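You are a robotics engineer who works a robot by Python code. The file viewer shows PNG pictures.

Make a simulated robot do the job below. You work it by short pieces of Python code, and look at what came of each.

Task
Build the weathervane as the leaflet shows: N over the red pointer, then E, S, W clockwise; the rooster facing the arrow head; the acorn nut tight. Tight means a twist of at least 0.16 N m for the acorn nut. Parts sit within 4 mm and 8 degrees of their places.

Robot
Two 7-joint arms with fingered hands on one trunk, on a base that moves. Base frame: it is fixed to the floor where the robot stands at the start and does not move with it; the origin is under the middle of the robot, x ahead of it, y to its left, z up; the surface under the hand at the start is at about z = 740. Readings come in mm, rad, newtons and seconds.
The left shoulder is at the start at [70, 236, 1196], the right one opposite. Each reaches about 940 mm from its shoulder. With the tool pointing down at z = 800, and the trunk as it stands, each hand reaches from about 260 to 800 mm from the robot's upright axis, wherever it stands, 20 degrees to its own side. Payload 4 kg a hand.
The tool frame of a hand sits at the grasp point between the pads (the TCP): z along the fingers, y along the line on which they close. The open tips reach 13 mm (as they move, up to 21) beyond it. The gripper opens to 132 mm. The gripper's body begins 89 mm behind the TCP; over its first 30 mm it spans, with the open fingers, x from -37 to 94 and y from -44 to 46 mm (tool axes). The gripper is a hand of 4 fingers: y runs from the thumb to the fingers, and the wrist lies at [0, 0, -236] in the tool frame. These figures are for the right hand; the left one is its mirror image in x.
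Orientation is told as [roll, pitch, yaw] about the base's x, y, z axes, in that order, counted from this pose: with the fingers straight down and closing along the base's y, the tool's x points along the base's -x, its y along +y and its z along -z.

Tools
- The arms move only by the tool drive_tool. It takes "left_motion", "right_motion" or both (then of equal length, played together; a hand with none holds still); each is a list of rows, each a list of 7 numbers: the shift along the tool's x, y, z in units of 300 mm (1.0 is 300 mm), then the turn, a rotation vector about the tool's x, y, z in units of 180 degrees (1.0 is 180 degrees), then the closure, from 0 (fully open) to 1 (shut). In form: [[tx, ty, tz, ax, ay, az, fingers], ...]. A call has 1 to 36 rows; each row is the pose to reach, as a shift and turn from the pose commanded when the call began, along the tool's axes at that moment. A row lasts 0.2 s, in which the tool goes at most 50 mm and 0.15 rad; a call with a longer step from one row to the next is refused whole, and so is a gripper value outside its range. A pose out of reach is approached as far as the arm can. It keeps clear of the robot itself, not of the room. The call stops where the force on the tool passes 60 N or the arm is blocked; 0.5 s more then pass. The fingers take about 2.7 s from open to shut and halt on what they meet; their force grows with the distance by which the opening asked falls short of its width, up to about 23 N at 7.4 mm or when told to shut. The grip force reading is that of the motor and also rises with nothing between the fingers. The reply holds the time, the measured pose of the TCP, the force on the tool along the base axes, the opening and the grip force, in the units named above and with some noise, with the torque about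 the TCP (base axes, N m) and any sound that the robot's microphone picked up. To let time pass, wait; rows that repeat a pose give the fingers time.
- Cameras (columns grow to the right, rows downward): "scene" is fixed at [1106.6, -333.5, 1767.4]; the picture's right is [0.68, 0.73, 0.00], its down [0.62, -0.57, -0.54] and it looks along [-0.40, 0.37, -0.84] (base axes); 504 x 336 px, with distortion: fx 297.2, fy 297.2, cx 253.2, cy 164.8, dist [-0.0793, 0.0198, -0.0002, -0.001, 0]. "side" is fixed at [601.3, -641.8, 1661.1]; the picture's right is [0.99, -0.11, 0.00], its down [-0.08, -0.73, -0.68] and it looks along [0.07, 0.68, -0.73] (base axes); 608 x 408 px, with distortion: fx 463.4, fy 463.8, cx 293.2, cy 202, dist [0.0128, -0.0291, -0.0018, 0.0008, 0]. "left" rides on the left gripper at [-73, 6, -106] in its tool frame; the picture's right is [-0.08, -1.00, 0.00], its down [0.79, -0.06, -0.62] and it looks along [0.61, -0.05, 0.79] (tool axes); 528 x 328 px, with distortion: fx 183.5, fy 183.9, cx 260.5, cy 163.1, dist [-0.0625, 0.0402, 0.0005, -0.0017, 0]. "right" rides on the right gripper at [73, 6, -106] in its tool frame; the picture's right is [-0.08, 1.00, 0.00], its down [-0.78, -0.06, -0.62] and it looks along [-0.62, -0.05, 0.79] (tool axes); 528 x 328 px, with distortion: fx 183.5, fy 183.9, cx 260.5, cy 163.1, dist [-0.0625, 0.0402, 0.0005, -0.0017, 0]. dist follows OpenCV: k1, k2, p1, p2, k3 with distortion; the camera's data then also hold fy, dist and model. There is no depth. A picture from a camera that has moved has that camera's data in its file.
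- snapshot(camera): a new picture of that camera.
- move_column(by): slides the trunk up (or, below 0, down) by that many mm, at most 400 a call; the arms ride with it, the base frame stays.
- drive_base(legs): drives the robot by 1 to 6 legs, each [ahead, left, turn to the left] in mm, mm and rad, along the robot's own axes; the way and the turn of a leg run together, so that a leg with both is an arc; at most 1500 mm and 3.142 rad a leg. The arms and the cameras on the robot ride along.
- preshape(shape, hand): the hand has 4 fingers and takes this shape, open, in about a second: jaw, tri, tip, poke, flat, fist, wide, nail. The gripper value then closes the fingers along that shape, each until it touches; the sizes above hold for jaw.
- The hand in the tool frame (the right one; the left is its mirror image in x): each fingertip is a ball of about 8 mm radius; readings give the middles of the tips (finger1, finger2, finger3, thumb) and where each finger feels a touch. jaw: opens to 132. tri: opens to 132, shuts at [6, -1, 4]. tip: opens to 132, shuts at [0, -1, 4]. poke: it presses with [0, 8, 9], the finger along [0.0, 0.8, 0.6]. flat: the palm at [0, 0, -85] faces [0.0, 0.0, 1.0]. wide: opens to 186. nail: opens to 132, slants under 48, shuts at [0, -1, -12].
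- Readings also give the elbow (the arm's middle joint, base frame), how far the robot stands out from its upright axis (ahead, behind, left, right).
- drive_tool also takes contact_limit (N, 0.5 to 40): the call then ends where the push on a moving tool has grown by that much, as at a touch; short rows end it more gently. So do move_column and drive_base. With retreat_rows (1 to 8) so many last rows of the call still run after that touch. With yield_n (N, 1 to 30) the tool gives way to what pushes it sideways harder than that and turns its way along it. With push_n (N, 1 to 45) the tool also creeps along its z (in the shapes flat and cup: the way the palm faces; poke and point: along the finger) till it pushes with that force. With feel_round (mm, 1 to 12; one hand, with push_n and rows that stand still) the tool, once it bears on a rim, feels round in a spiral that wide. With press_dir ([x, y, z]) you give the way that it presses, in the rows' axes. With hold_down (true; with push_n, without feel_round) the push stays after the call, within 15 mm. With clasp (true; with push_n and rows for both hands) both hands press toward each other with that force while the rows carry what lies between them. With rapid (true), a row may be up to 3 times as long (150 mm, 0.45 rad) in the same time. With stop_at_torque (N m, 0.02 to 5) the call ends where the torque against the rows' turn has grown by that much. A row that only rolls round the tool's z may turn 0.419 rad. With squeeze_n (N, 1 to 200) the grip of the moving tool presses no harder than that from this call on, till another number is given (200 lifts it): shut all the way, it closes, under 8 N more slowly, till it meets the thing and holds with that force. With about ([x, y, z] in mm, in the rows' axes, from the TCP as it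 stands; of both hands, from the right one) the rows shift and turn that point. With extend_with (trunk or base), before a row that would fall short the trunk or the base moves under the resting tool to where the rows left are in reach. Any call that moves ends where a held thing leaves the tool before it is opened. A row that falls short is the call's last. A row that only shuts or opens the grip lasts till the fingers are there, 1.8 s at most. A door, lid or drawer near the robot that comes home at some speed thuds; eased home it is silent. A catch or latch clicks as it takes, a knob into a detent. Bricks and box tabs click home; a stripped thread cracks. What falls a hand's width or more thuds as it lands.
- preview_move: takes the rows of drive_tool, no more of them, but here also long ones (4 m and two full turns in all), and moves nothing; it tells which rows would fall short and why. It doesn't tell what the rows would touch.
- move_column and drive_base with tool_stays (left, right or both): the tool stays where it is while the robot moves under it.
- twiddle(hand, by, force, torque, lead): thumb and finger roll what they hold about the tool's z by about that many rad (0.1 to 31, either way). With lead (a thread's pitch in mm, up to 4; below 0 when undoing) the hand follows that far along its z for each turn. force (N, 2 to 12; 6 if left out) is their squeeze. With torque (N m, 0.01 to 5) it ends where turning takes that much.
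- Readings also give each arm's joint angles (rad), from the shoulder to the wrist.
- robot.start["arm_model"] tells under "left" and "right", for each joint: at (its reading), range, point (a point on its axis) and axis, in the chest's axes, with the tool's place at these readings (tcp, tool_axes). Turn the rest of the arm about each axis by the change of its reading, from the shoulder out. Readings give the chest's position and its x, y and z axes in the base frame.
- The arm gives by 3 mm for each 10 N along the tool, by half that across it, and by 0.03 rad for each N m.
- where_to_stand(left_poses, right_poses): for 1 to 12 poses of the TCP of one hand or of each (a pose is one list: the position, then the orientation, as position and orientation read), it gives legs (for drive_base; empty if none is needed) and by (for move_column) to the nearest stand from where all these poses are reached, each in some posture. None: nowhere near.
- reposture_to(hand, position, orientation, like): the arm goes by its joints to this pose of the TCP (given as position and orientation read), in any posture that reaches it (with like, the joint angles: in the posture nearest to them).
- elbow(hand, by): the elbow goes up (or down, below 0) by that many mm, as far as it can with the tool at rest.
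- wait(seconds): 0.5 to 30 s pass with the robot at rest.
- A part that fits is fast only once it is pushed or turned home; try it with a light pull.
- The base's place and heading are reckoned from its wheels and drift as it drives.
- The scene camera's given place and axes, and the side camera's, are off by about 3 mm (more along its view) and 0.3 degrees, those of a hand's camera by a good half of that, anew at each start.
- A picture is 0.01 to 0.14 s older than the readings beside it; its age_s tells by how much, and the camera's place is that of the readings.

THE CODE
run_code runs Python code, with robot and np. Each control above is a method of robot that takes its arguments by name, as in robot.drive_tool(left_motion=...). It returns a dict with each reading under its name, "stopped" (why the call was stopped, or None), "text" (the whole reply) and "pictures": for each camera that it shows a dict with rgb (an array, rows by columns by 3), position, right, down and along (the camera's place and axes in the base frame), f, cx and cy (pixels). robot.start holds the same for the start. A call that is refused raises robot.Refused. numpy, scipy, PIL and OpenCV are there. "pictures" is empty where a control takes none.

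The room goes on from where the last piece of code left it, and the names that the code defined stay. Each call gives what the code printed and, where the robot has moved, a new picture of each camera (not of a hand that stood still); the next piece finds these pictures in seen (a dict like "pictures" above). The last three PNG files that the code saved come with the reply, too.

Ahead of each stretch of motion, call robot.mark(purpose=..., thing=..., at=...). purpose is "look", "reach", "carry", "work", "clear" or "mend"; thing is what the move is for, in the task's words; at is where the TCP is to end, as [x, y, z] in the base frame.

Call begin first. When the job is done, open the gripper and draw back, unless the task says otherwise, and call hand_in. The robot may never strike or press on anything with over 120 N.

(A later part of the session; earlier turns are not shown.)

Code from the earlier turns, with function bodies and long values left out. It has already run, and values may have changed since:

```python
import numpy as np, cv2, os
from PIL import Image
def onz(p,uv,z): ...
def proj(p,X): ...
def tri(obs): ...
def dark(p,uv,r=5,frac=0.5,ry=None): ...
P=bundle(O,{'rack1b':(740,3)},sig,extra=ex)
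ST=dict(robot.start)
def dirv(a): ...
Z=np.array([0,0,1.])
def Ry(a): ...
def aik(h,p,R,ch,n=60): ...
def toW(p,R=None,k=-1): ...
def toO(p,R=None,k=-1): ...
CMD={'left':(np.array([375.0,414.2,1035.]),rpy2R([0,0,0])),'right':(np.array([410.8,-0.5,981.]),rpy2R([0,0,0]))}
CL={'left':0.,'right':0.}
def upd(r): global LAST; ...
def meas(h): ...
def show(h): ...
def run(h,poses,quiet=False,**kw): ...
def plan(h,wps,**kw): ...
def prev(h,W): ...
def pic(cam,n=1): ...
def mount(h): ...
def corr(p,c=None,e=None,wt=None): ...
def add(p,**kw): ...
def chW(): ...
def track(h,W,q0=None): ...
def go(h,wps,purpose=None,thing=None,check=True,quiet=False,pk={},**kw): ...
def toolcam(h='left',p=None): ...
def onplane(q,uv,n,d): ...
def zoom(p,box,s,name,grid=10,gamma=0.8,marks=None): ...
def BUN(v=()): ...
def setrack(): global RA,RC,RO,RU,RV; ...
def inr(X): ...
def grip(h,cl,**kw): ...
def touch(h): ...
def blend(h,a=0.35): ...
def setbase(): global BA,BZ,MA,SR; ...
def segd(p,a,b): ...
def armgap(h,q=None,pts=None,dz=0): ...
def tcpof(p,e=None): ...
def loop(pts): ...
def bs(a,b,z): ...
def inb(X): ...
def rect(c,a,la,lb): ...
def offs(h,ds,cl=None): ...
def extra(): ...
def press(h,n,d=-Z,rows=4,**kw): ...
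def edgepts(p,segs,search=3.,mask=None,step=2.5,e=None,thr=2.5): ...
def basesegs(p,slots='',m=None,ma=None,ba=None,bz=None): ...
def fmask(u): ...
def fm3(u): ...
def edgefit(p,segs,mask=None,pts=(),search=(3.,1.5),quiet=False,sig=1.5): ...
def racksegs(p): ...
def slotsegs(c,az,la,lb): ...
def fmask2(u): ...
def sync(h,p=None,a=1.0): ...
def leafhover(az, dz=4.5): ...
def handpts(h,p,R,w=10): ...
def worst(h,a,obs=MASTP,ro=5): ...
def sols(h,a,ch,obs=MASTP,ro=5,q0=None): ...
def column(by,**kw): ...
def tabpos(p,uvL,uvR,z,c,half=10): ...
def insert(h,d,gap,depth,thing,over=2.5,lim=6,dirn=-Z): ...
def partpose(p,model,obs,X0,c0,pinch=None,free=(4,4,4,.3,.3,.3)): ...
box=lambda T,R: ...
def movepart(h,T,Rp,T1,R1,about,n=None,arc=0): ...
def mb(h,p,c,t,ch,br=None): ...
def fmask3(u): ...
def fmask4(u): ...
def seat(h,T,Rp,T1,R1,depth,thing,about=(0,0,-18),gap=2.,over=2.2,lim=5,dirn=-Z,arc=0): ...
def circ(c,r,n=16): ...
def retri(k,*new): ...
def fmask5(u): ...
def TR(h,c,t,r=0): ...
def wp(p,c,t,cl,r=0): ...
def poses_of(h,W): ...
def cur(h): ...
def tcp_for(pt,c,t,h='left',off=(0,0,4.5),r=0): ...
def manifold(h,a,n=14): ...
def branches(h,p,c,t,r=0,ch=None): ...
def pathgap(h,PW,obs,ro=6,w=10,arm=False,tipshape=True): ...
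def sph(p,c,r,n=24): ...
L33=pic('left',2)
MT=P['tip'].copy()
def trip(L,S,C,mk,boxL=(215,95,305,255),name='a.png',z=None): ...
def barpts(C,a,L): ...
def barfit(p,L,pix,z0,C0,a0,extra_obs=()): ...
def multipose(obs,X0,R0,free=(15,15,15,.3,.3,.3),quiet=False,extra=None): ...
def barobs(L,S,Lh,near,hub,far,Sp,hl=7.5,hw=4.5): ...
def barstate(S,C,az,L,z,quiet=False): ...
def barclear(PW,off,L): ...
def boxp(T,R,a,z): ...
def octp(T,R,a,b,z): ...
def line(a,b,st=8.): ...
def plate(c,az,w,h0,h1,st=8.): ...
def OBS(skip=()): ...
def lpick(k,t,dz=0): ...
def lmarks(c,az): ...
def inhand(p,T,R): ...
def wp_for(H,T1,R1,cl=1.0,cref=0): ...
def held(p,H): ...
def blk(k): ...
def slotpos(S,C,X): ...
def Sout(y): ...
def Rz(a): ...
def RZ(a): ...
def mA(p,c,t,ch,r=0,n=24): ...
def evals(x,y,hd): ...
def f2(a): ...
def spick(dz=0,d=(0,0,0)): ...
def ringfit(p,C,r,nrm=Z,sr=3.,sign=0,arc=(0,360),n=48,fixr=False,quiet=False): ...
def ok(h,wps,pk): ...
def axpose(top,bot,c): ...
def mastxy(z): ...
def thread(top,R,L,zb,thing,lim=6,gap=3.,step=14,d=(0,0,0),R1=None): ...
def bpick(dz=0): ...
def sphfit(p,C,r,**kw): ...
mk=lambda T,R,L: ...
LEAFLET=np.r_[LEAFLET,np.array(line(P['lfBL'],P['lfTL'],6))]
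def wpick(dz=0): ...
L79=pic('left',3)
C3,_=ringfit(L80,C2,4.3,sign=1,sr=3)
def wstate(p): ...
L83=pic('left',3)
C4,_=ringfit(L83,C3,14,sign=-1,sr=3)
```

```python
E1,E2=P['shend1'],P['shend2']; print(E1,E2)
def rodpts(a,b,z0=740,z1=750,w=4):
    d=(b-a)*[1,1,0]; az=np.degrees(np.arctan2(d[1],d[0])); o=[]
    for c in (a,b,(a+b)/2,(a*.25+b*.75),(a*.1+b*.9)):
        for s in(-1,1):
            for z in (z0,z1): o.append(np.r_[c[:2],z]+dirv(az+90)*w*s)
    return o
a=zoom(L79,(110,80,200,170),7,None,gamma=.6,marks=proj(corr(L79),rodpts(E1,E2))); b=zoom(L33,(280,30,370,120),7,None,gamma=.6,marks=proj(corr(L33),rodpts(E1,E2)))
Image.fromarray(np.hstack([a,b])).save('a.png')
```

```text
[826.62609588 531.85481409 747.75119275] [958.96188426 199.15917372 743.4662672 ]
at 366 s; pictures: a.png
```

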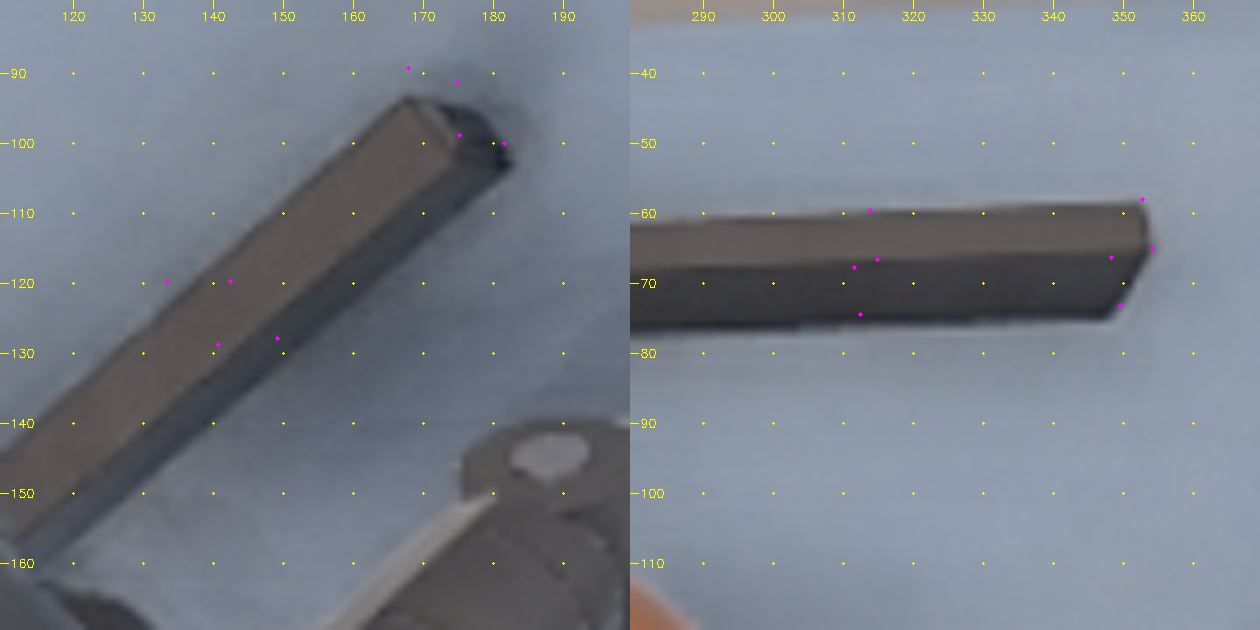

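```python
A=[tri([(corr(L79),a),(corr(L33),b)]) for a,b in(((168,93.2),(352.6,58.6)),((175,101.2),(354,65)),((182.8,103),(348,75.2)))]
for X,e in A: print(X.round(1),np.round(e,1).tolist())
E2=(A[0][0]+A[1][0])/2; P['shend2']=E2
dsh=(P['hub']-E2)*[1,1,0]; AZS=np.degrees(np.arctan2(dsh[1],dsh[0])); print(AZS,np.linalg.norm(dsh))
for c in (-24,-21,-18,-15):
    R=TR('left',c,12,1.5); p=tcp_for(np.r_[C4[:2],749],c,12,off=(0,-1,-10),r=1.5)
    print(c,[[round(float((p+R@np.array([x,y,z])-E2)@dirv(AZS-90)),1),round(float((p+R@np.array([x,y,z]))[2]),1)] for y,z in((102,-12),(94,-5)) for x in(-23,23)])
```

```text
[959.9 200.8 751.7] [[-0.3, -0.1], [0.1, 0.2]]
[953.6 198.  751.3] [[-0.4, -0.1], [0.1, 0.3]]
[953.3 198.2 738.8] [[-0.3, -0.1], [0.1, 0.2]]
111.17880444082971 189.42545412006794
-24 [[22.3, 758.4], [-9.2, 748.9], [17.8, 751.4], [-13.7, 741.8]]
-21 [[19.2, 758.4], [-14.0, 748.9], [15.1, 751.4], [-18.1, 741.8]]
-18 [[15.9, 758.4], [-18.8, 748.9], [12.1, 751.4], [-22.6, 741.8]]
-15 [[12.3, 758.4], [-23.8, 748.9], [8.9, 751.4], [-27.3, 741.8]]
at 366 s; pictures: none, as the robot has not moved
```

```python
cW,tWs,rW=-20,12,2.5
sync('left')
tg=wp(tcp_for(np.r_[C4[:2],771],cW,tWs,off=(0,-1,-6),r=rW),cW,tWs,.705,rW); print(np.round(tg,1))
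w0=cur('left'); mid=wp(tcp_for(np.r_[C4[:2],783],cW,16,off=(0,-1,-2),r=rW),cW,16,.66,rW)
W=plan('left',[mid,tg],v=14,w=2.2,ease=1.5); print(len(W)); W[:,5]=np.linspace(.12,.705,len(W)); prev('left',W)
robot.mark(purpose='mend',thing='white washer: grip anew with the nails',at=[float(a) for a in toO(tg[:3])])
run('left',poses_of('left',W),squeeze_n=5); touch('left')
L84=pic('left',3); C5,_=ringfit(L84,C4,14,sign=-1,sr=3)
pt,Rt=tcpof(L84); F=np.array([pt+Rt@np.array(f) for f in ST['left_fingertips']]); print(F.round(1),((F[1]+F[3])/2-C5).round(1), (F[[0,2]]-E2)@dirv(AZS-90))
zoom(L84,(170,100,350,220),6,'a.png',gamma=.6,grid=20)
```

```text
sync [ 0.2  0.2 -0.3] [-5.2  2.8 -2.9]
[ 9.081e+02  1.468e+02  7.652e+02 -2.000e+01  1.200e+01  7.000e-01
  2.500e+00]
8
8 rows: every row is in reach
left fingertips at the last pose, as now bent (base frame): [[964.0, 229.0, 785.0], [936.0, 208.0, 762.0], [922.0, 246.0, 776.0], [885.0, 73.0, 756.0]]
left t=368.6 p [909.1 146.2 764.8] c,t -20.3 12.3 F [-0.4, 0.3, 0.6] T [-0.03, -0.01, 0.0] w 47.2 g 0.1 stop: None
{'left_fingertips': [[-22.6, 102.3, -11.9], [0.3, 27.2, -12.0], [24.3, 102.4, -12.5], [-0.2, -32.5, -10.0]]} {}
  ring [906.47 146.67 749.8 ] r 13.92 uv [260.72 145.33] n 48 med 0.10
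[[961.8 235.5 786.1]
 [915.  172.9 777.9]
 [918.8 251.8 776.8]
 [895.5 116.7 773.3]] [-1.2 -1.9 25.8] [ 17.74840516 -16.45025639]
at 369 s; pictures: scene, left, side, a.png
```

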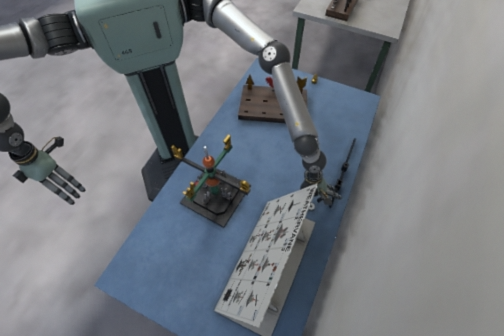

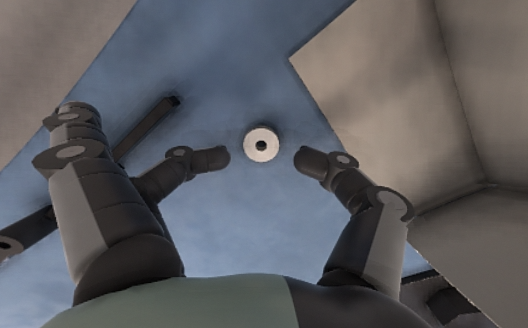

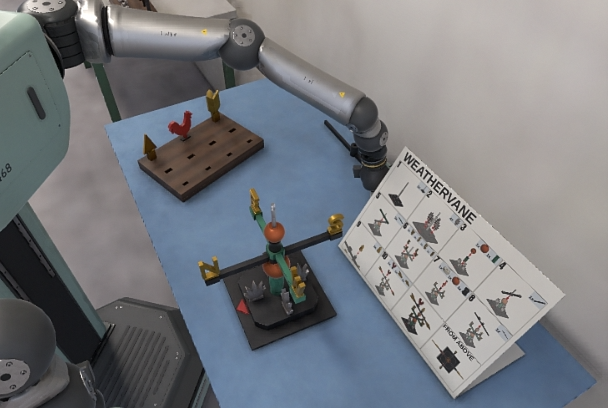

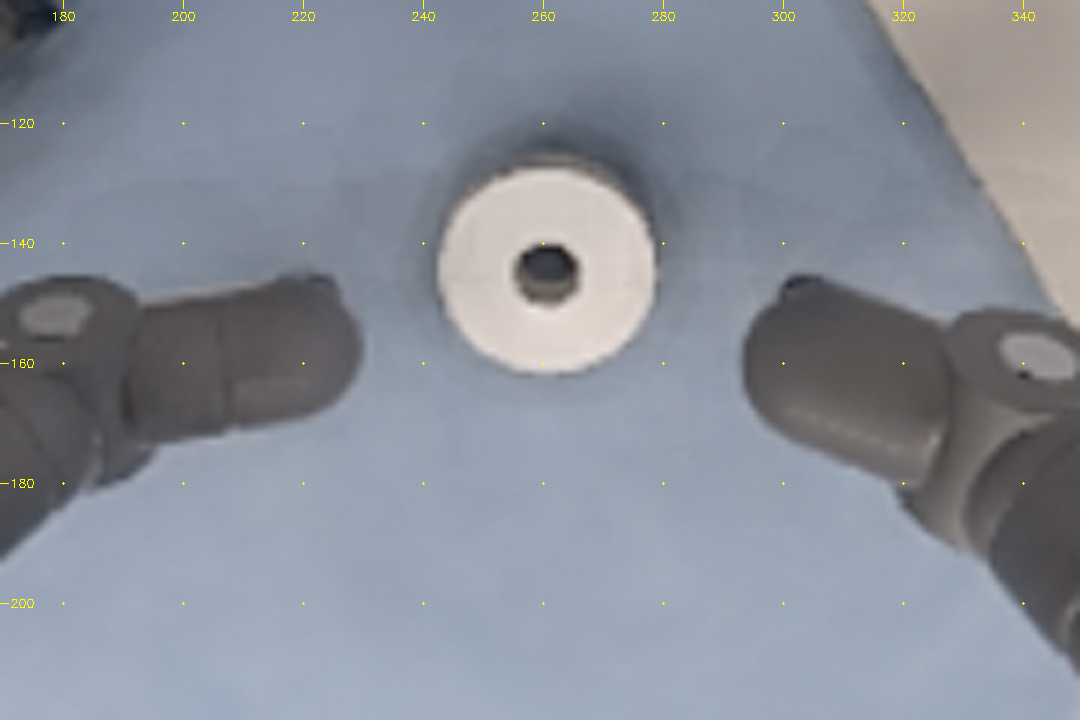

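```python
P['washer']=C5; sync('left'); rW=0.3
tg=wp(tcp_for(np.r_[C5[:2],757],cW,tWs,off=(0,-2.3,-11),r=rW),cW,tWs,.705,rW); print(np.round(tg,1))
W=plan('left',[tg],v=8,ease=1.2); prev('left',W)
robot.mark(purpose='mend',thing='white washer: grip anew with the nails',at=[float(a) for a in toO(np.array(tg[:3])-Z*4)])
run('left',poses_of('left',W),contact_limit=4); touch('left')
def tipz():
    pm,Rm=toW(*meas('left')); print('   tips',[(pm+Rm@np.array(f)).round(1).tolist() for f in ST['left_fingertips']])
p,R=toW(*CMD['left'])
run('left',[(p,R,.705)]*4,push_n=3,press_dir=[float(a) for a in R.T@(-Z)]); extra(); touch('left'); tipz()
L85=pic('left',3); C6,_=ringfit(L85,C5,14,sign=-1,sr=3)
pt,Rt=tcpof(L85); F=np.array([pt+Rt@np.array(f) for f in ST['left_fingertips']]); print(((F[1]+F[3])/2-C6).round(1))
```

```text
sync [ 1.1 -0.6 -0.4] [-0.4 -4.9 -5.4]
[ 9.094e+02  1.481e+02  7.463e+02 -2.000e+01  1.200e+01  7.000e-01
  3.000e-01]
4 rows: every row is in reach
left fingertips at the last pose, as now bent (base frame): [[964.0, 230.0, 761.0], [917.0, 168.0, 758.0], [922.0, 246.0, 752.0], [897.0, 113.0, 754.0]]
left t=370.4 p [907.2 147.8 746.7] c,t -20.1 11.9 F [-0.8, -0.5, -0.4] T [0.02, 0.0, -0.02] w 39.5 g 0.0 stop: None
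{'left_fingertips': [[-23.9, 103.2, -12.2], [-0.2, 25.7, -10.7], [22.9, 103.1, -13.1], [-0.8, -29.1, -12.0]]} {}
left t=371.6 p [907.5 149.6 742.3] c,t -20.1 11.9 F [-0.5, 0.3, 0.4] T [0.05, -0.03, -0.03] w 39.5 g 0.0 stop: None
    ['left_mean force: [-0.13, 0.21, 0.17]']
{'left_fingertips': [[-23.9, 103.2, -12.2], [-0.2, 25.7, -10.7], [22.9, 103.1, -13.1], [-0.8, -29.1, -12.0]]} {}
   tips [[962.5, 239.4, 759.6], [914.4, 174.4, 752.9], [919.3, 255.1, 750.8], [895.9, 122.8, 754.1]]
  ring [907.75 146.53 749.8 ] r 13.73 uv [262.32 155.73] n 48 med 0.10
[-1.8  1.1  1.7]
at 372 s; pictures: scene, left, side
```

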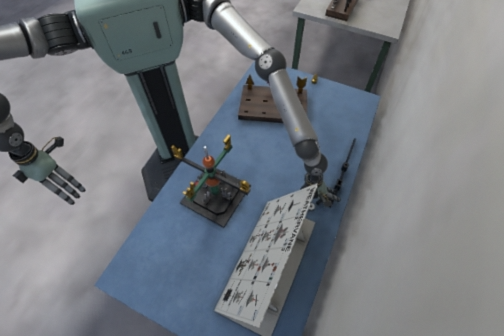

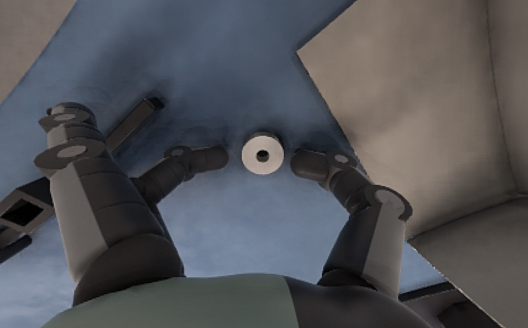

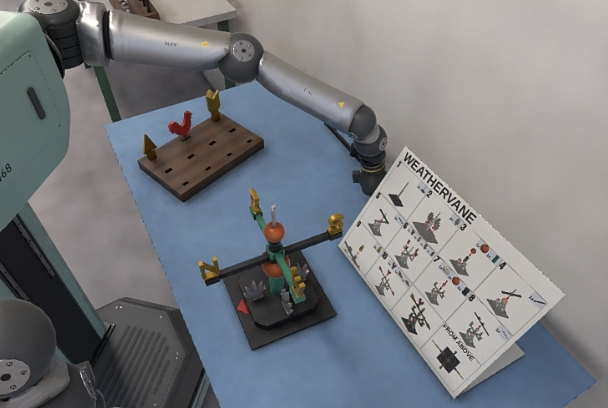

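```python
p,R=toW(*CMD['left']); p=p+np.array([1.6,-1.0,0])
run('left',[(p-Z*1,R,.705)]*6,push_n=3,press_dir=[float(a) for a in R.T@(-Z)]); extra(); touch('left'); tipz()
L85=pic('left',3); C6,r6=ringfit(L85,C5,14,sign=-1,sr=3)
pt,Rt=tcpof(L85); o=corr(L85)['position']; C6=o+(C6-o)*14/r6; F=np.array([pt+Rt@np.array(f) for f in ST['left_fingertips']]); print(C6.round(1),((F[1]+F[3])/2-C6).round(1))
```

```text
left t=373.1 p [910.3 146.8 737.6] c,t -20.0 11.8 F [-1.0, -1.1, 2.9] T [0.12, 0.0, 0.02] w 39.4 g 0.1 stop: None
    ['left_mean force: [-0.52, -0.45, 2.52]']
{'left_fingertips': [[-23.9, 103.2, -12.2], [-0.2, 25.7, -10.7], [22.9, 103.1, -13.1], [0.2, -27.9, -12.5]], 'left_touch': [None, None, [23.8, 103.0, -5.7], [6.3, -22.1, -2.8]]} {}
   tips [[965.2, 236.5, 755.1], [917.2, 171.5, 748.3], [921.9, 252.2, 746.4], [898.2, 121.4, 749.6]]
  ring [906.75 146.18 749.8 ] r 13.77 uv [260.98 161.31] n 48 med 0.10
[905.9 146.4 748. ] [1.  0.  0.8]
at 373 s; pictures: scene, left, side
```

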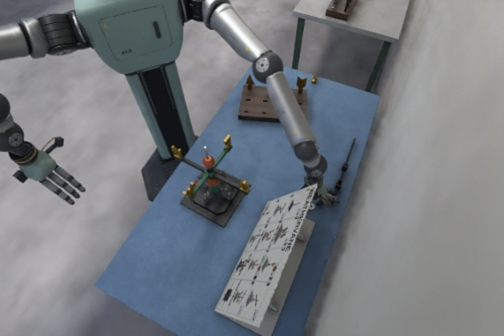

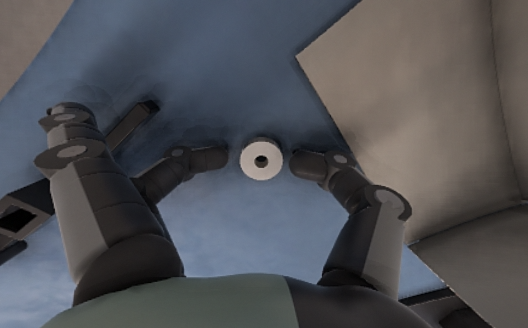

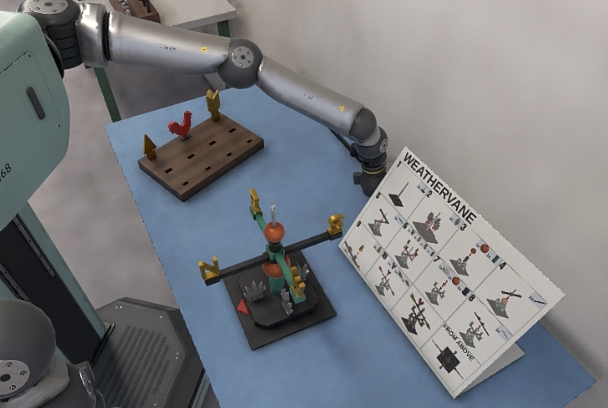

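```python
p,R=toW(*CMD['left'])
run('left',[(p,R,1.0)],push_n=3,press_dir=[float(a) for a in R.T@(-Z)],squeeze_n=5); extra(); touch('left'); tipz()
L86=pic('left',3)
zoom(L86,(205,125,320,200),8,'a.png',gamma=.6)
```

```text
left t=373.8 p [910.2 146.7 737.3] c,t -20.1 11.9 F [-0.2, -0.6, 2.4] T [0.09, 0.0, 0.02] w 29.8 g 0.1 stop: None
    []
{'left_fingertips': [[-23.9, 103.2, -12.2], [-0.3, 21.5, -11.1], [22.9, 103.1, -13.1], [1.1, -23.7, -12.1]], 'left_touch': [None, None, [24.0, 102.2, -6.2], [6.2, -16.8, -3.8]]} {}
   tips [[965.2, 236.3, 755.2], [915.7, 167.4, 748.4], [922.0, 252.0, 746.4], [898.7, 125.5, 748.7]]
at 374 s; pictures: scene, left, side, a.png
```

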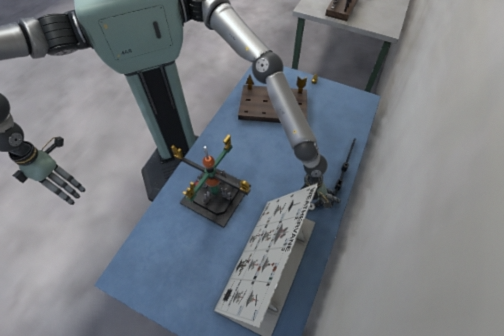

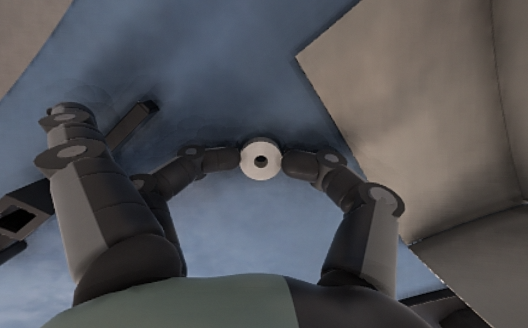

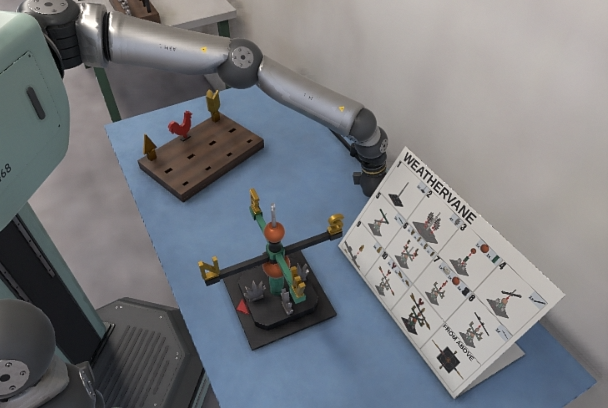

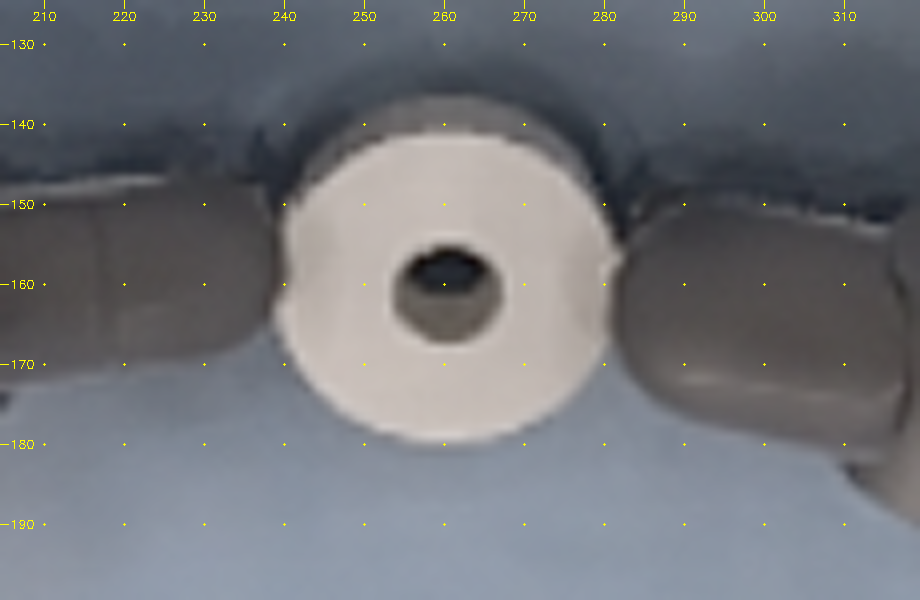

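```python
p,R=toW(*CMD['left'])
run('left',[(p,R,1.0)]*4,push_n=3,press_dir=[float(a) for a in R.T@(-Z)],squeeze_n=7); extra(); touch('left'); tipz()
L86=pic('left',3)
zoom(L86,(205,125,320,200),8,'a.png',gamma=.6)
```

```text
left t=375.2 p [909.2 149.8 738.7] c,t -19.8 11.8 F [-0.5, 1.9, 4.1] T [0.41, -0.07, 0.13] w 22.1 g 7.1 stop: None
    ['left_mean force: [0.12, 0.84, 3.68]']
{'left_fingertips': [[-22.8, 88.9, -2.1], [-0.5, 17.6, -12.5], [23.1, 100.1, -9.6], [0.3, -22.3, -12.6]], 'left_touch': [[-19.2, 83.0, -4.9], [0.0, 11.4, -10.5], [23.0, 103.1, -5.0], [0.3, -14.6, -10.9]]} {}
   tips [[959.9, 225.8, 747.2], [913.1, 166.8, 751.4], [920.0, 252.2, 745.4], [898.8, 129.5, 750.5]]
at 375 s; pictures: scene, left, side, a.png
```

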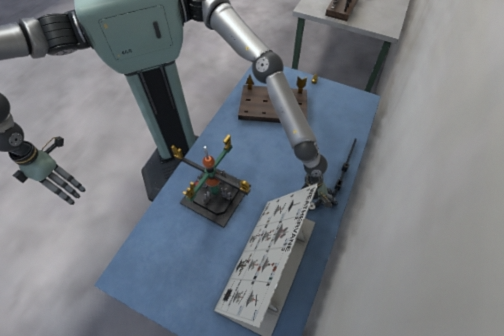

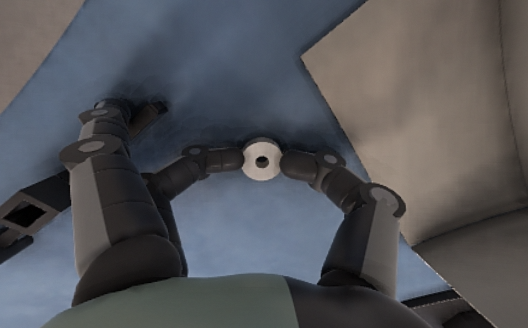

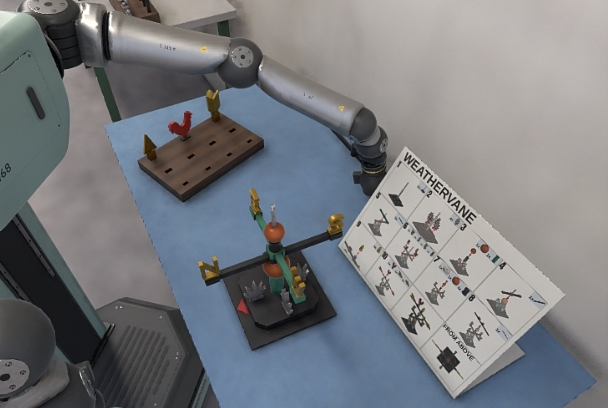

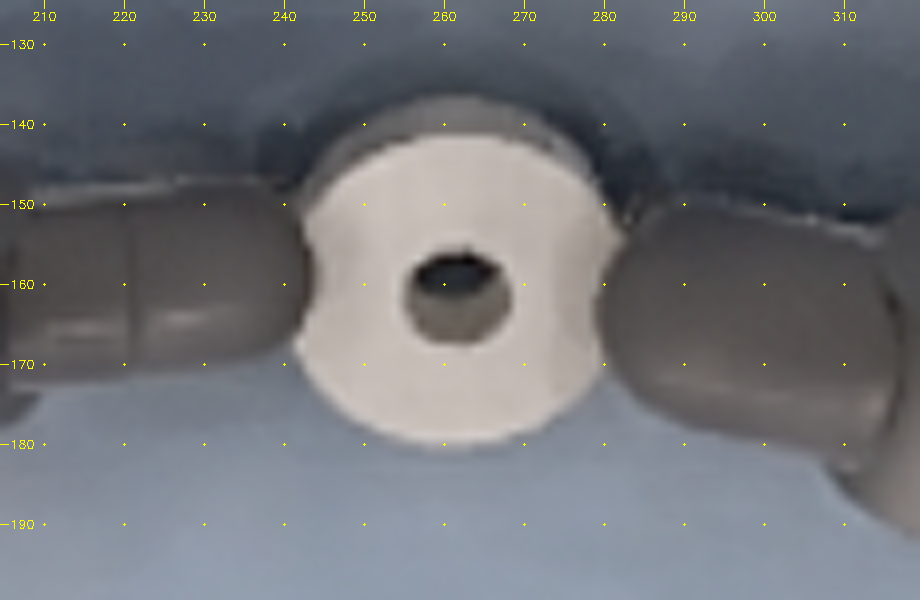

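```python
robot.mark(purpose='carry',thing='white washer',at=[float(a) for a in meas('left')[0]+Z*20])
run('left',offs('left',[Z*4,Z*12,Z*20])); touch('left')
L87=pic('left',3); r1=robot.snapshot(camera='left')
ims=[zoom(p,(232,130,290,188),9,None) for p in (L86,L87)]; Image.fromarray(np.hstack(ims)).save('a.png')
```

```text
left t=376.3 p [908.4 147.1 758. ] c,t -20.0 11.9 F [-0.5, -0.1, 0.7] T [0.02, -0.01, -0.02] w 20.8 g 2.7 stop: None
{'left_fingertips': [[-23.6, 82.3, 1.2], [-0.6, 18.9, -9.7], [22.3, 88.2, -1.2], [0.8, -23.3, -11.6]], 'left_touch': [None, [-0.9, 10.4, -10.1], None, [-0.9, -15.7, -10.0]]} {}
at 376 s; pictures: scene, left, side, a.png
```

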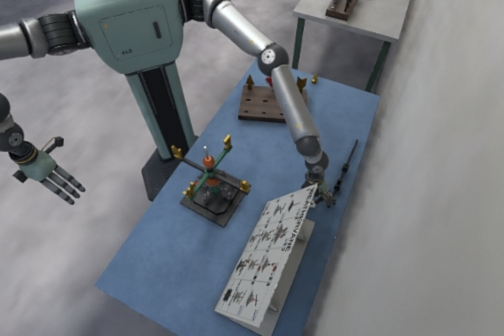

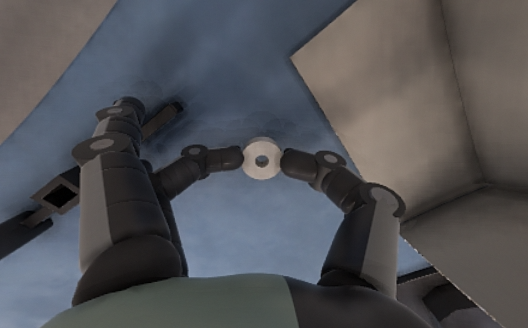

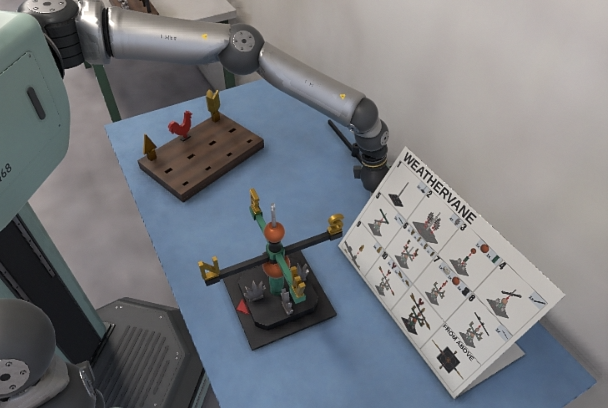

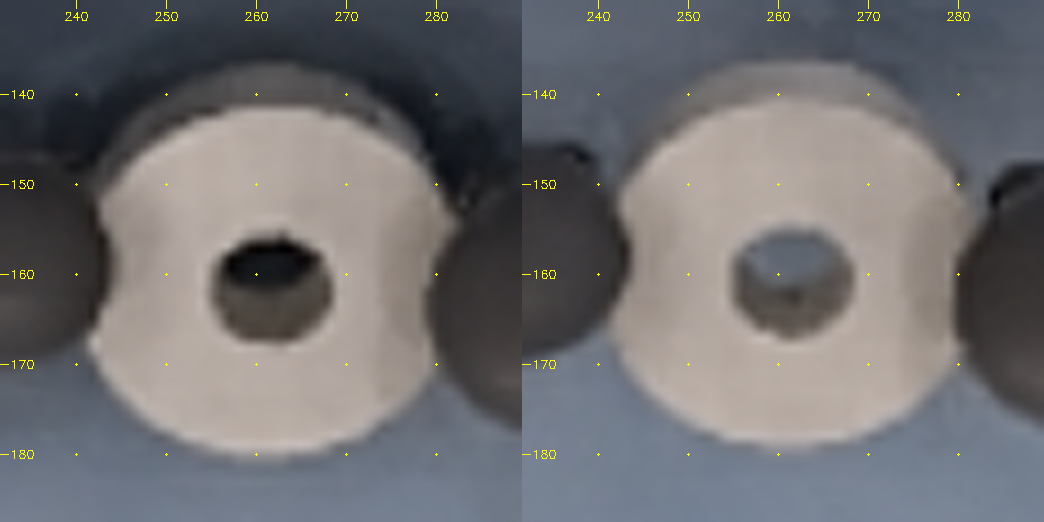

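```python
upd(robot.wait(seconds=1.5)); show('left'); touch('left')
L88=pic('left',3)
def wtop(p):
    pt,Rt=tcpof(p); X=onz(corr(p),(261.4,160.8),pt[2]+9); C,r=ringfit(p,X,4.3,sign=1,sr=2); C2,r2=ringfit(p,C,14,sign=-1,sr=2,arc=(130,210)); return C,r
wtop(L87); wtop(L88)
ims=[zoom(p,(232,130,290,188),9,None) for p in (L87,L88)]; Image.fromarray(np.hstack(ims)).save('a.png')
```

```text
left t=377.8 p [908.4 147.3 757.7] c,t -20.0 11.8 F [0.2, 0.3, -1.5] T [0.02, 0.0, 0.01] w 21.1 g 3.0 stop: None
{'left_fingertips': [[-22.7, 90.0, -1.8], [-0.6, 18.9, -9.7], [22.5, 90.2, -2.8], [0.8, -23.3, -11.6]], 'left_touch': [None, [-0.1, 11.4, -10.3], None, [0.0, -14.5, -9.7]]} {}
  ring [904.24 147.02 767.96] r 4.50 uv [261.54 160.98] n 48 med 0.10
  ring [905.44 146.87 767.96] r 15.09 uv [261.27 159.34] n 48 med 0.10
  ring [904.31 147.2  767.59] r 4.49 uv [261.54 160.8 ] n 48 med 0.10
  ring [905.41 147.19 767.59] r 14.98 uv [261.12 159.34] n 48 med 0.12
at 378 s; pictures: scene, side, a.png
```

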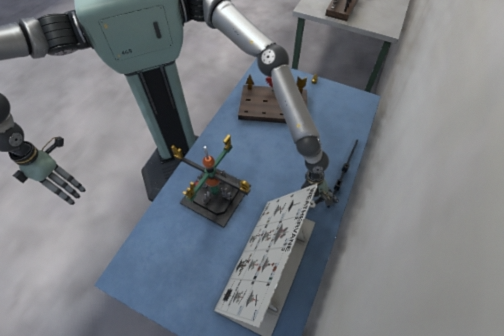

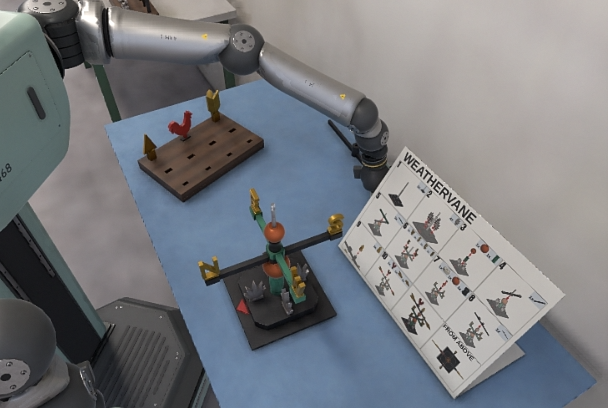

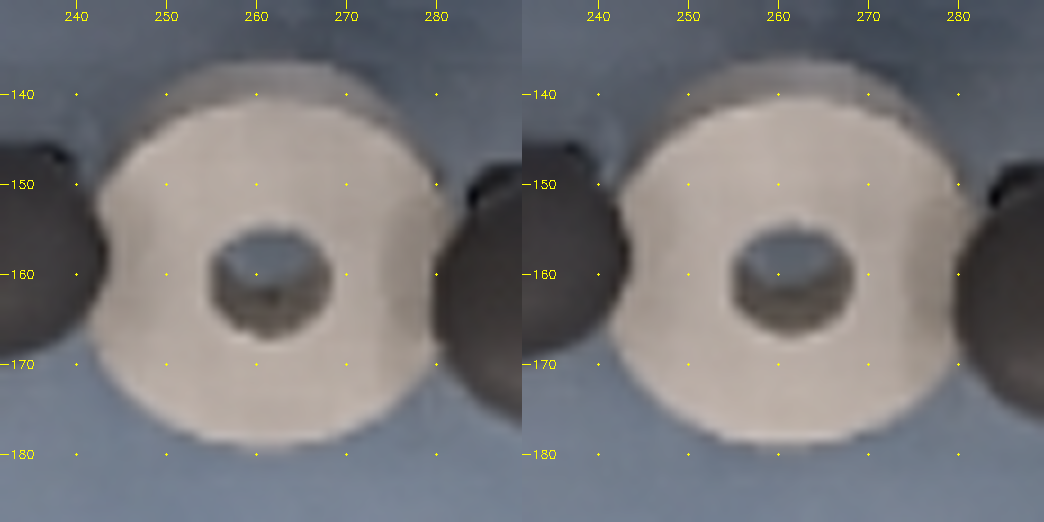

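```python
Cw_,_=wtop(L88); o=corr(L88)['position']; Cw_=o+(Cw_-o)*4.42/4.49*1.0
HWs=inhand(L88,Cw_,RZ(cW)); print(HWs[0].round(1))
hov=wp_for(HWs,MT+Z*(10+8),RZ(-14),cref=-14); print(np.round(hov,1))
w0=cur('left')
wps=[wp(w0[:3]+[-22,30,55],cW,15,1,w0[6]),wp((760,160,990),-16,14,1,hov[6]),wp(np.array(hov[:3])+Z*32+[30,45,0],hov[3],hov[4],1,hov[6]),hov]
pk=dict(ease=2.2,blend=[40,80,35,20],v=45)
PW=plan('left',wps,**pk); print(pathgap('left',PW,OBS(),w=26)); print(PW[-5:,:3].round())
ex=np.array([np.r_[np.array(hov[:3])-Z*d,hov[3:]] for d in (20,50,75)])
prev('left',np.r_[PW,ex])
```

```text
ring [904.31 147.2  767.59] r 4.49 uv [261.54 160.8 ] n 48 med 0.10
  ring [905.41 147.19 767.59] r 14.98 uv [261.12 159.34] n 48 med 0.12
[  0.6  -1.8 -11.1]
[ 6.2500e+02 -8.3100e+01  1.0582e+03 -1.3900e+01  1.1800e+01  1.0000e+00
  3.0000e-01]
[41, 48, 47, 47, 54, 76, 105, 119, 131, 118, 91, 68, 56, 16, 2, 5]
[[ 682.   13. 1064.]
 [ 664.  -21. 1080.]
 [ 643.  -56. 1077.]
 [ 630.  -76. 1063.]
 [ 625.  -83. 1058.]]
19 rows: every row is in reach
left fingertips at the last pose, as now bent (base frame): [[669.0, -7.0, 989.0], [628.0, -70.0, 992.0], [626.0, 5.0, 981.0], [618.0, -110.0, 994.0]]
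at 378 s; pictures: scene, side
```

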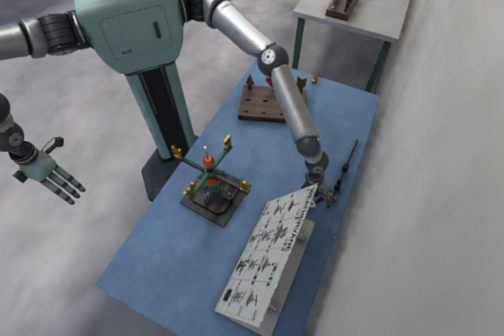

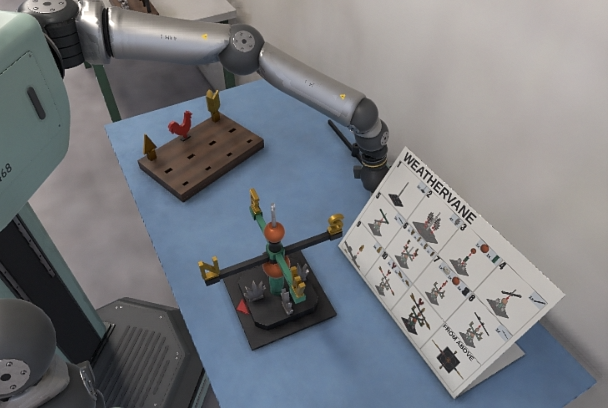

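```python
wps[2]=wp(np.array(hov[:3])+Z*32+[14,22,0],hov[3],hov[4],1,hov[6]); pk['blend']=[40,80,25,20]
go('left',wps,'carry','white washer to the mast tip',pk=pk); touch('left')
L89=pic('left',2); S89=pic('side',3); C89=pic('scene',3)
edgefit(L89,basesegs(L89,''),fmask)
T,R=held(L89,HWs); print(inb(T),inb(MT))
zoom(L89,(228,118,295,188),12,'a.png',marks=proj(corr(L89),mk(T,R,10)+circ(T,14)+circ(MT,3.3,8)),gamma=.7)
u=proj(corr(S89),MT+Z*10)[0].astype(int)
a=zoom(S89,(u[0]-20,u[1]-20,u[0]+20,u[1]+20),16,None,marks=proj(corr(S89),mk(T,R,10)+circ(T,14)+[MT]),gamma=.6)
u=proj(corr(C89),MT+Z*10)[0].astype(int)
b=zoom(C89,(u[0]-16,u[1]-16,u[0]+16,u[1]+16),20,None,marks=proj(corr(C89),mk(T,R,10)+circ(T,14)+[MT]),gamma=.6)
Image.fromarray(np.hstack([a,b])).save('b.png')
```

```text
left t=381.7 p [ 623.6  -86.1 1057. ] c,t -13.7 11.6 F [-0.3, -0.4, 0.0] T [-0.01, -0.03, 0.04] w 21.2 g 3.3 stop: None
{'left_fingertips': [[-23.0, 89.9, -3.1], [-0.6, 17.0, -11.1], [22.2, 90.0, -1.6], [0.8, -23.3, -11.6]], 'left_touch': [None, [0.1, 10.5, -10.9], None, [-0.9, -14.7, -9.5]]} {}
  fit n 50 rms 0.08 e [ 0.  -0.1  0.3] [-0.   0.1  0.1]
[  -2.75   -2.18 1067.96] [ 3.30000e-01 -4.60000e-01  1.05091e+03]
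at 382 s; pictures: scene, left, side, a.png, b.png
```

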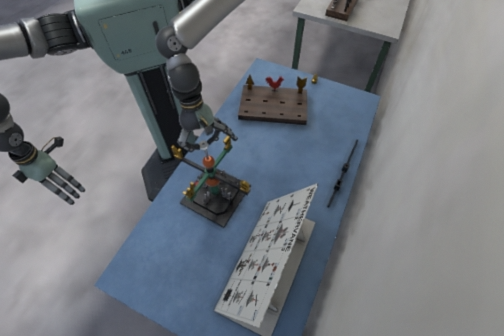

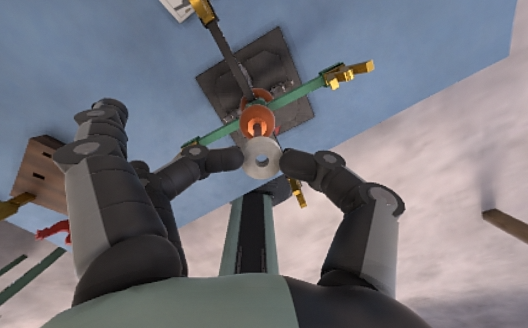

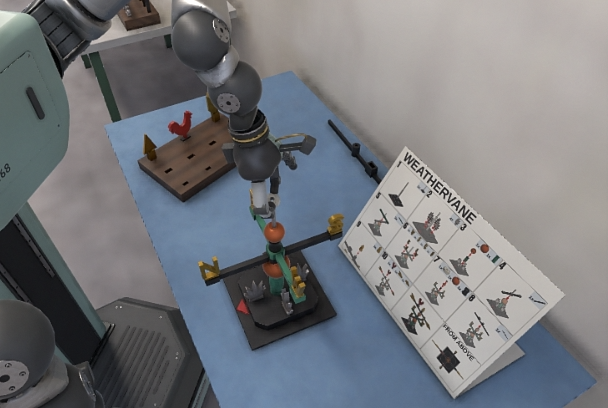

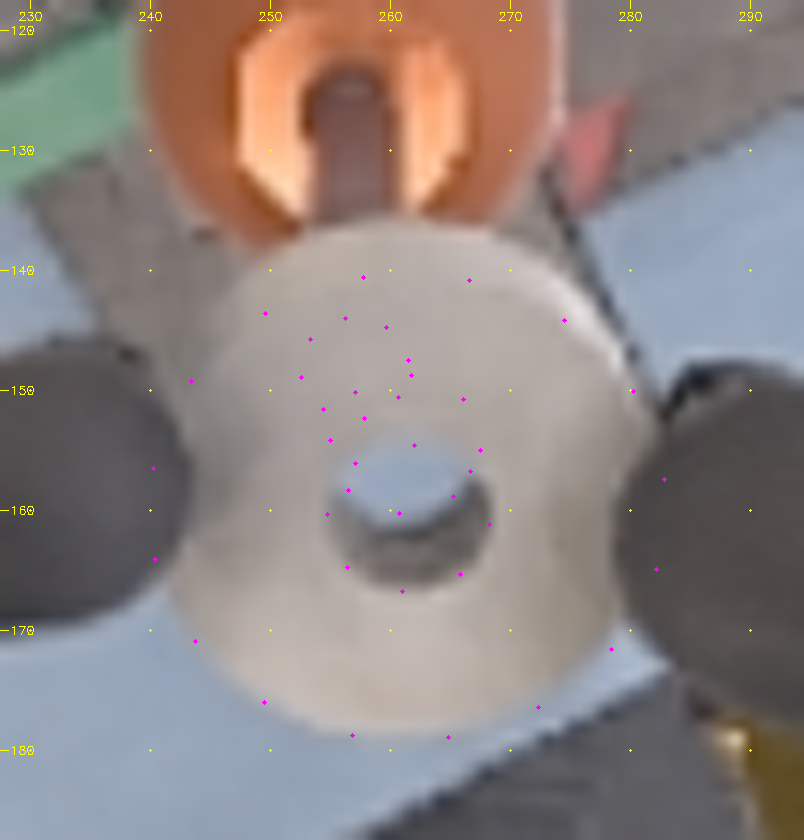

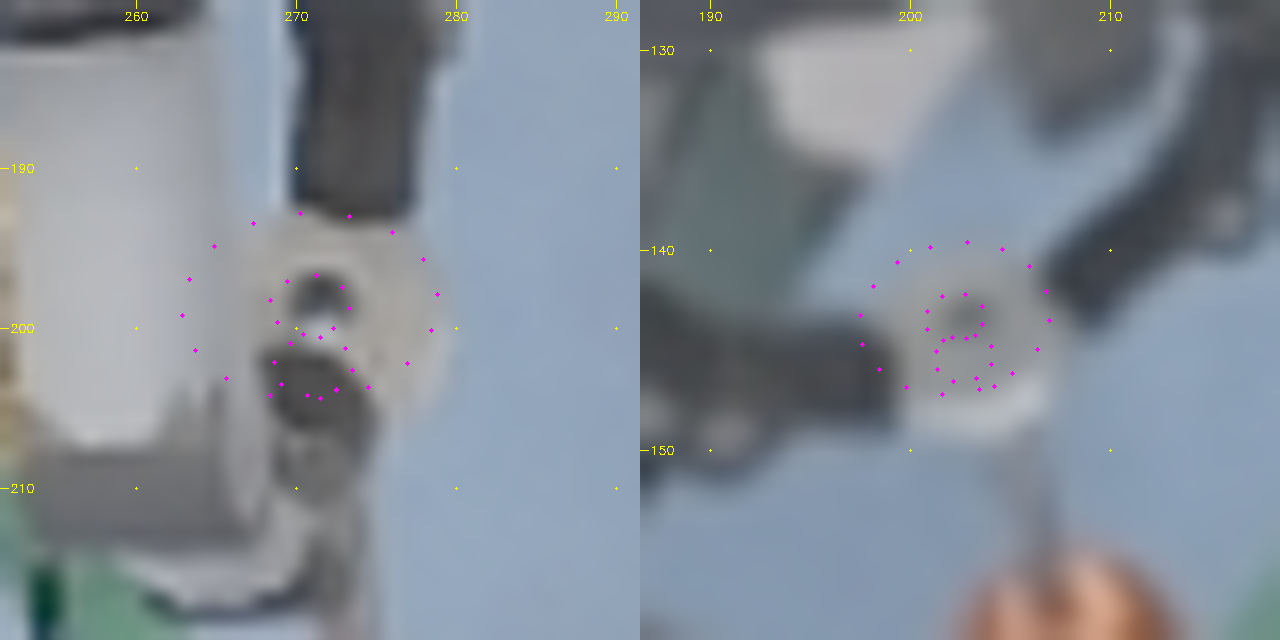

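```python
Cb_,rb_=ringfit(L89,mastxy(987.3),11,sr=2.5,arc=(-60,60)) if False else (None,None)
u1,r1=sphfit(L89,mastxy(969.8),20,sr=2,arc=(0,360)); print('ball pred',proj(corr(L89),[mastxy(969.8),mastxy(987.3),mastxy(1005),MT]).round(1))
g=L89['f32'][130:135,248:266].mean((0,2)); print(g.round())
Ch,_=ringfit(L89,T,4.4,sign=1,sr=1.5,arc=(80,250))
Cs_,_=ringfit(S89,T,14,sr=1.5,arc=(-50,60),fixr=True); us=dark(S89,(271.5,198),2); uc=dark(C89,(202.7,143.4),2); print(us,uc)
Xt,e=tri([(corr(S89),(271.6,198.5)),(corr(C89),(202.7,143.3))]); print(inb(Xt),e,'hand',inb(T),inb(Ch),'side ring',inb(Cs_))
zoom(L89,(232,80,285,140),14,'a.png',marks=proj(corr(L89),sph(L89,mastxy(969.8),20)+circ(mastxy(987.3),4,8)+circ(mastxy(987.3),10,12)))
```

```text
ring [621.17 -83.89 969.94] r 20.15 uv [257.07 121.99] n 40 med 0.19
ball pred [[257.2 121.5]
 [257.2 125.5]
 [257.2 130.3]
 [257.1 148.2]]
[111. 136. 162. 182. 190. 149.  87.  70.  73.  74.  73.  73.  69. 112.
 176. 169. 143. 103.]
  ring [ 619.52  -86.93 1067.96] r 4.42 uv [261.68 160.63] n 48 med 0.10
  ring [ 620.58  -86.36 1067.96] r 14.00 uv [271.54 198.31] n 44 med 0.15
(np.float64(271.50208867393354), np.float64(198.06557466613936)) (np.float64(202.98647740574924), np.float64(143.4276538189873))
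[  -1.56   -1.7  1067.73] [array([-0.17, -0.25]), array([-0.02,  0.18])] hand [  -2.75   -2.18 1067.96] [  -2.69   -2.31 1067.96] side ring [  -1.5    -2.1  1067.96]
at 382 s; pictures: a.png
```

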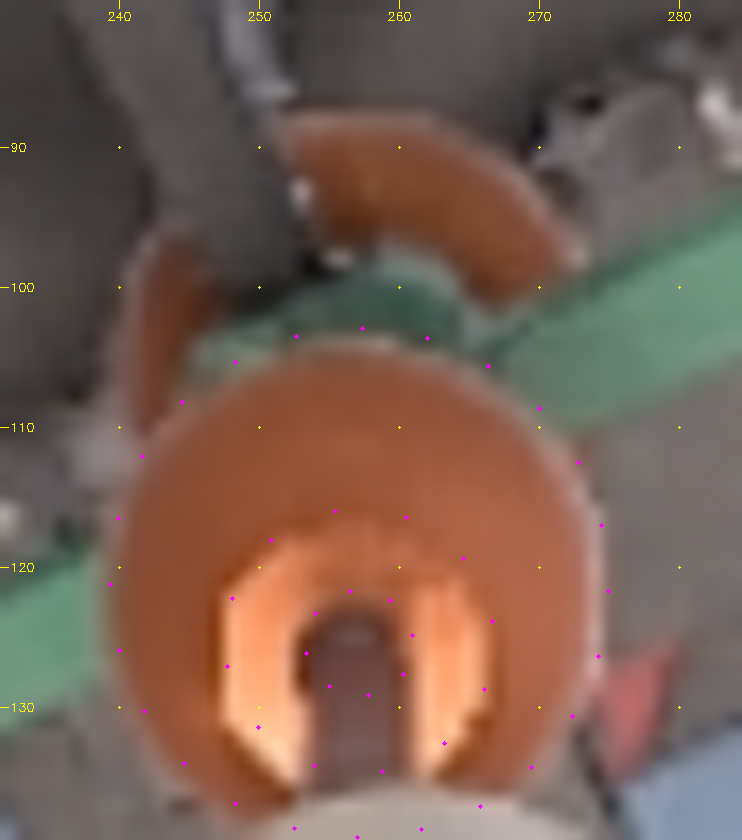

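```python
Xt=bs(-1.87,-2.06,1067.8)
thread(Xt,RZ(-14),10,987.3,'white washer down the mast',lim=3.5); touch('left')
print(ST['left_joint angles'])
```

```text
left t=383.9 p [ 626.4  -82.1 1038.4] c,t -13.8 11.7 F [2.1, -0.5, -0.3] T [0.02, 0.04, -0.02] w 20.7 g 3.4 stop: stopped in row 7 (left hand): the force on the tool changed by as much as was asked; the commanded pose now lies on the row's line, as far along as the tool got
    ["stopped in row 7 (left hand): the force on the tool changed by as much as was asked; the commanded pose now lies on the row's line, as far along as the tool got"]
  off the last row [-0.1 -1.2 50.7]
{'left_fingertips': [[-22.2, 86.6, -1.3], [-0.6, 17.0, -11.1], [23.1, 86.8, -1.1], [-0.4, -21.7, -12.9]], 'left_touch': [None, [3.3, 11.3, -6.3], None, [1.5, -15.2, -4.1]]} {}
[2.187, 0.33, -2.035, 1.871, -1.173, 0.276, -1.539]
at 384 s; pictures: scene, left, side
```

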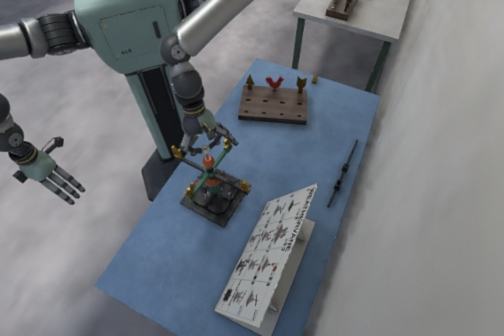

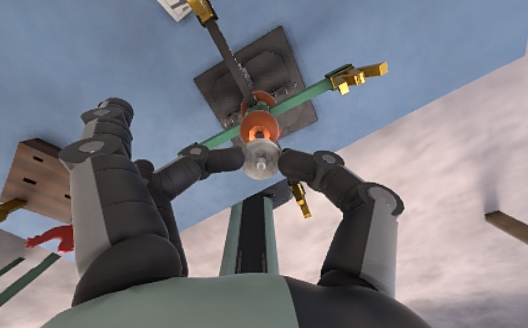

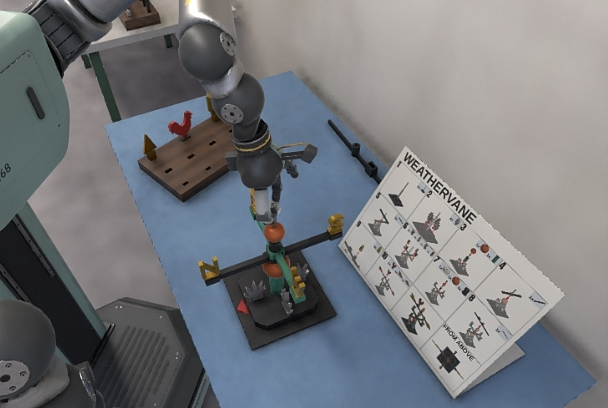

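```python
d=np.array([0.7,-0.1,0])
robot.mark(purpose='carry',thing='white washer down the mast',at=[float(a) for a in meas('left')[0]-Z*50])
run('left',offs('left',[d-Z*z+np.array([-.15,.1,0])*z/50 for z in (3,14,26,38,46,49.5,50.5,50.5)]),contact_limit=5); touch('left')
L90=pic('left',2); S90=pic('side',3)
a=zoom(L90,(228,118,295,188),9,None,gamma=.7)
u=proj(corr(S90),mastxy(995))[0].astype(int); b=zoom(S90,(u[0]-20,u[1]-22,u[0]+20,u[1]+23),14,None,marks=proj(corr(S90),circ(mastxy(997.3),14)),gamma=.7)
Image.fromarray(np.hstack([a[:630],b[:630]])).save('a.png')
```

```text
left t=386.8 p [627.3 -83.9 991.3] c,t -13.8 11.6 F [0.2, 0.3, 2.2] T [-0.06, -0.01, 0.0] w 20.2 g 4.8 stop: stopped in row 7 (left hand): the force on the tool changed by as much as was asked; the commanded pose now lies on the row's line, as far along as the tool got
{'left_fingertips': [[-22.5, 84.8, 0.2], [-0.6, 17.0, -11.1], [23.0, 85.9, -0.6], [-0.4, -21.7, -12.9]], 'left_touch': [None, [2.1, 11.1, -6.1], None, [1.1, -14.5, -5.2]]} {}
at 387 s; pictures: scene, left, side, a.png
```

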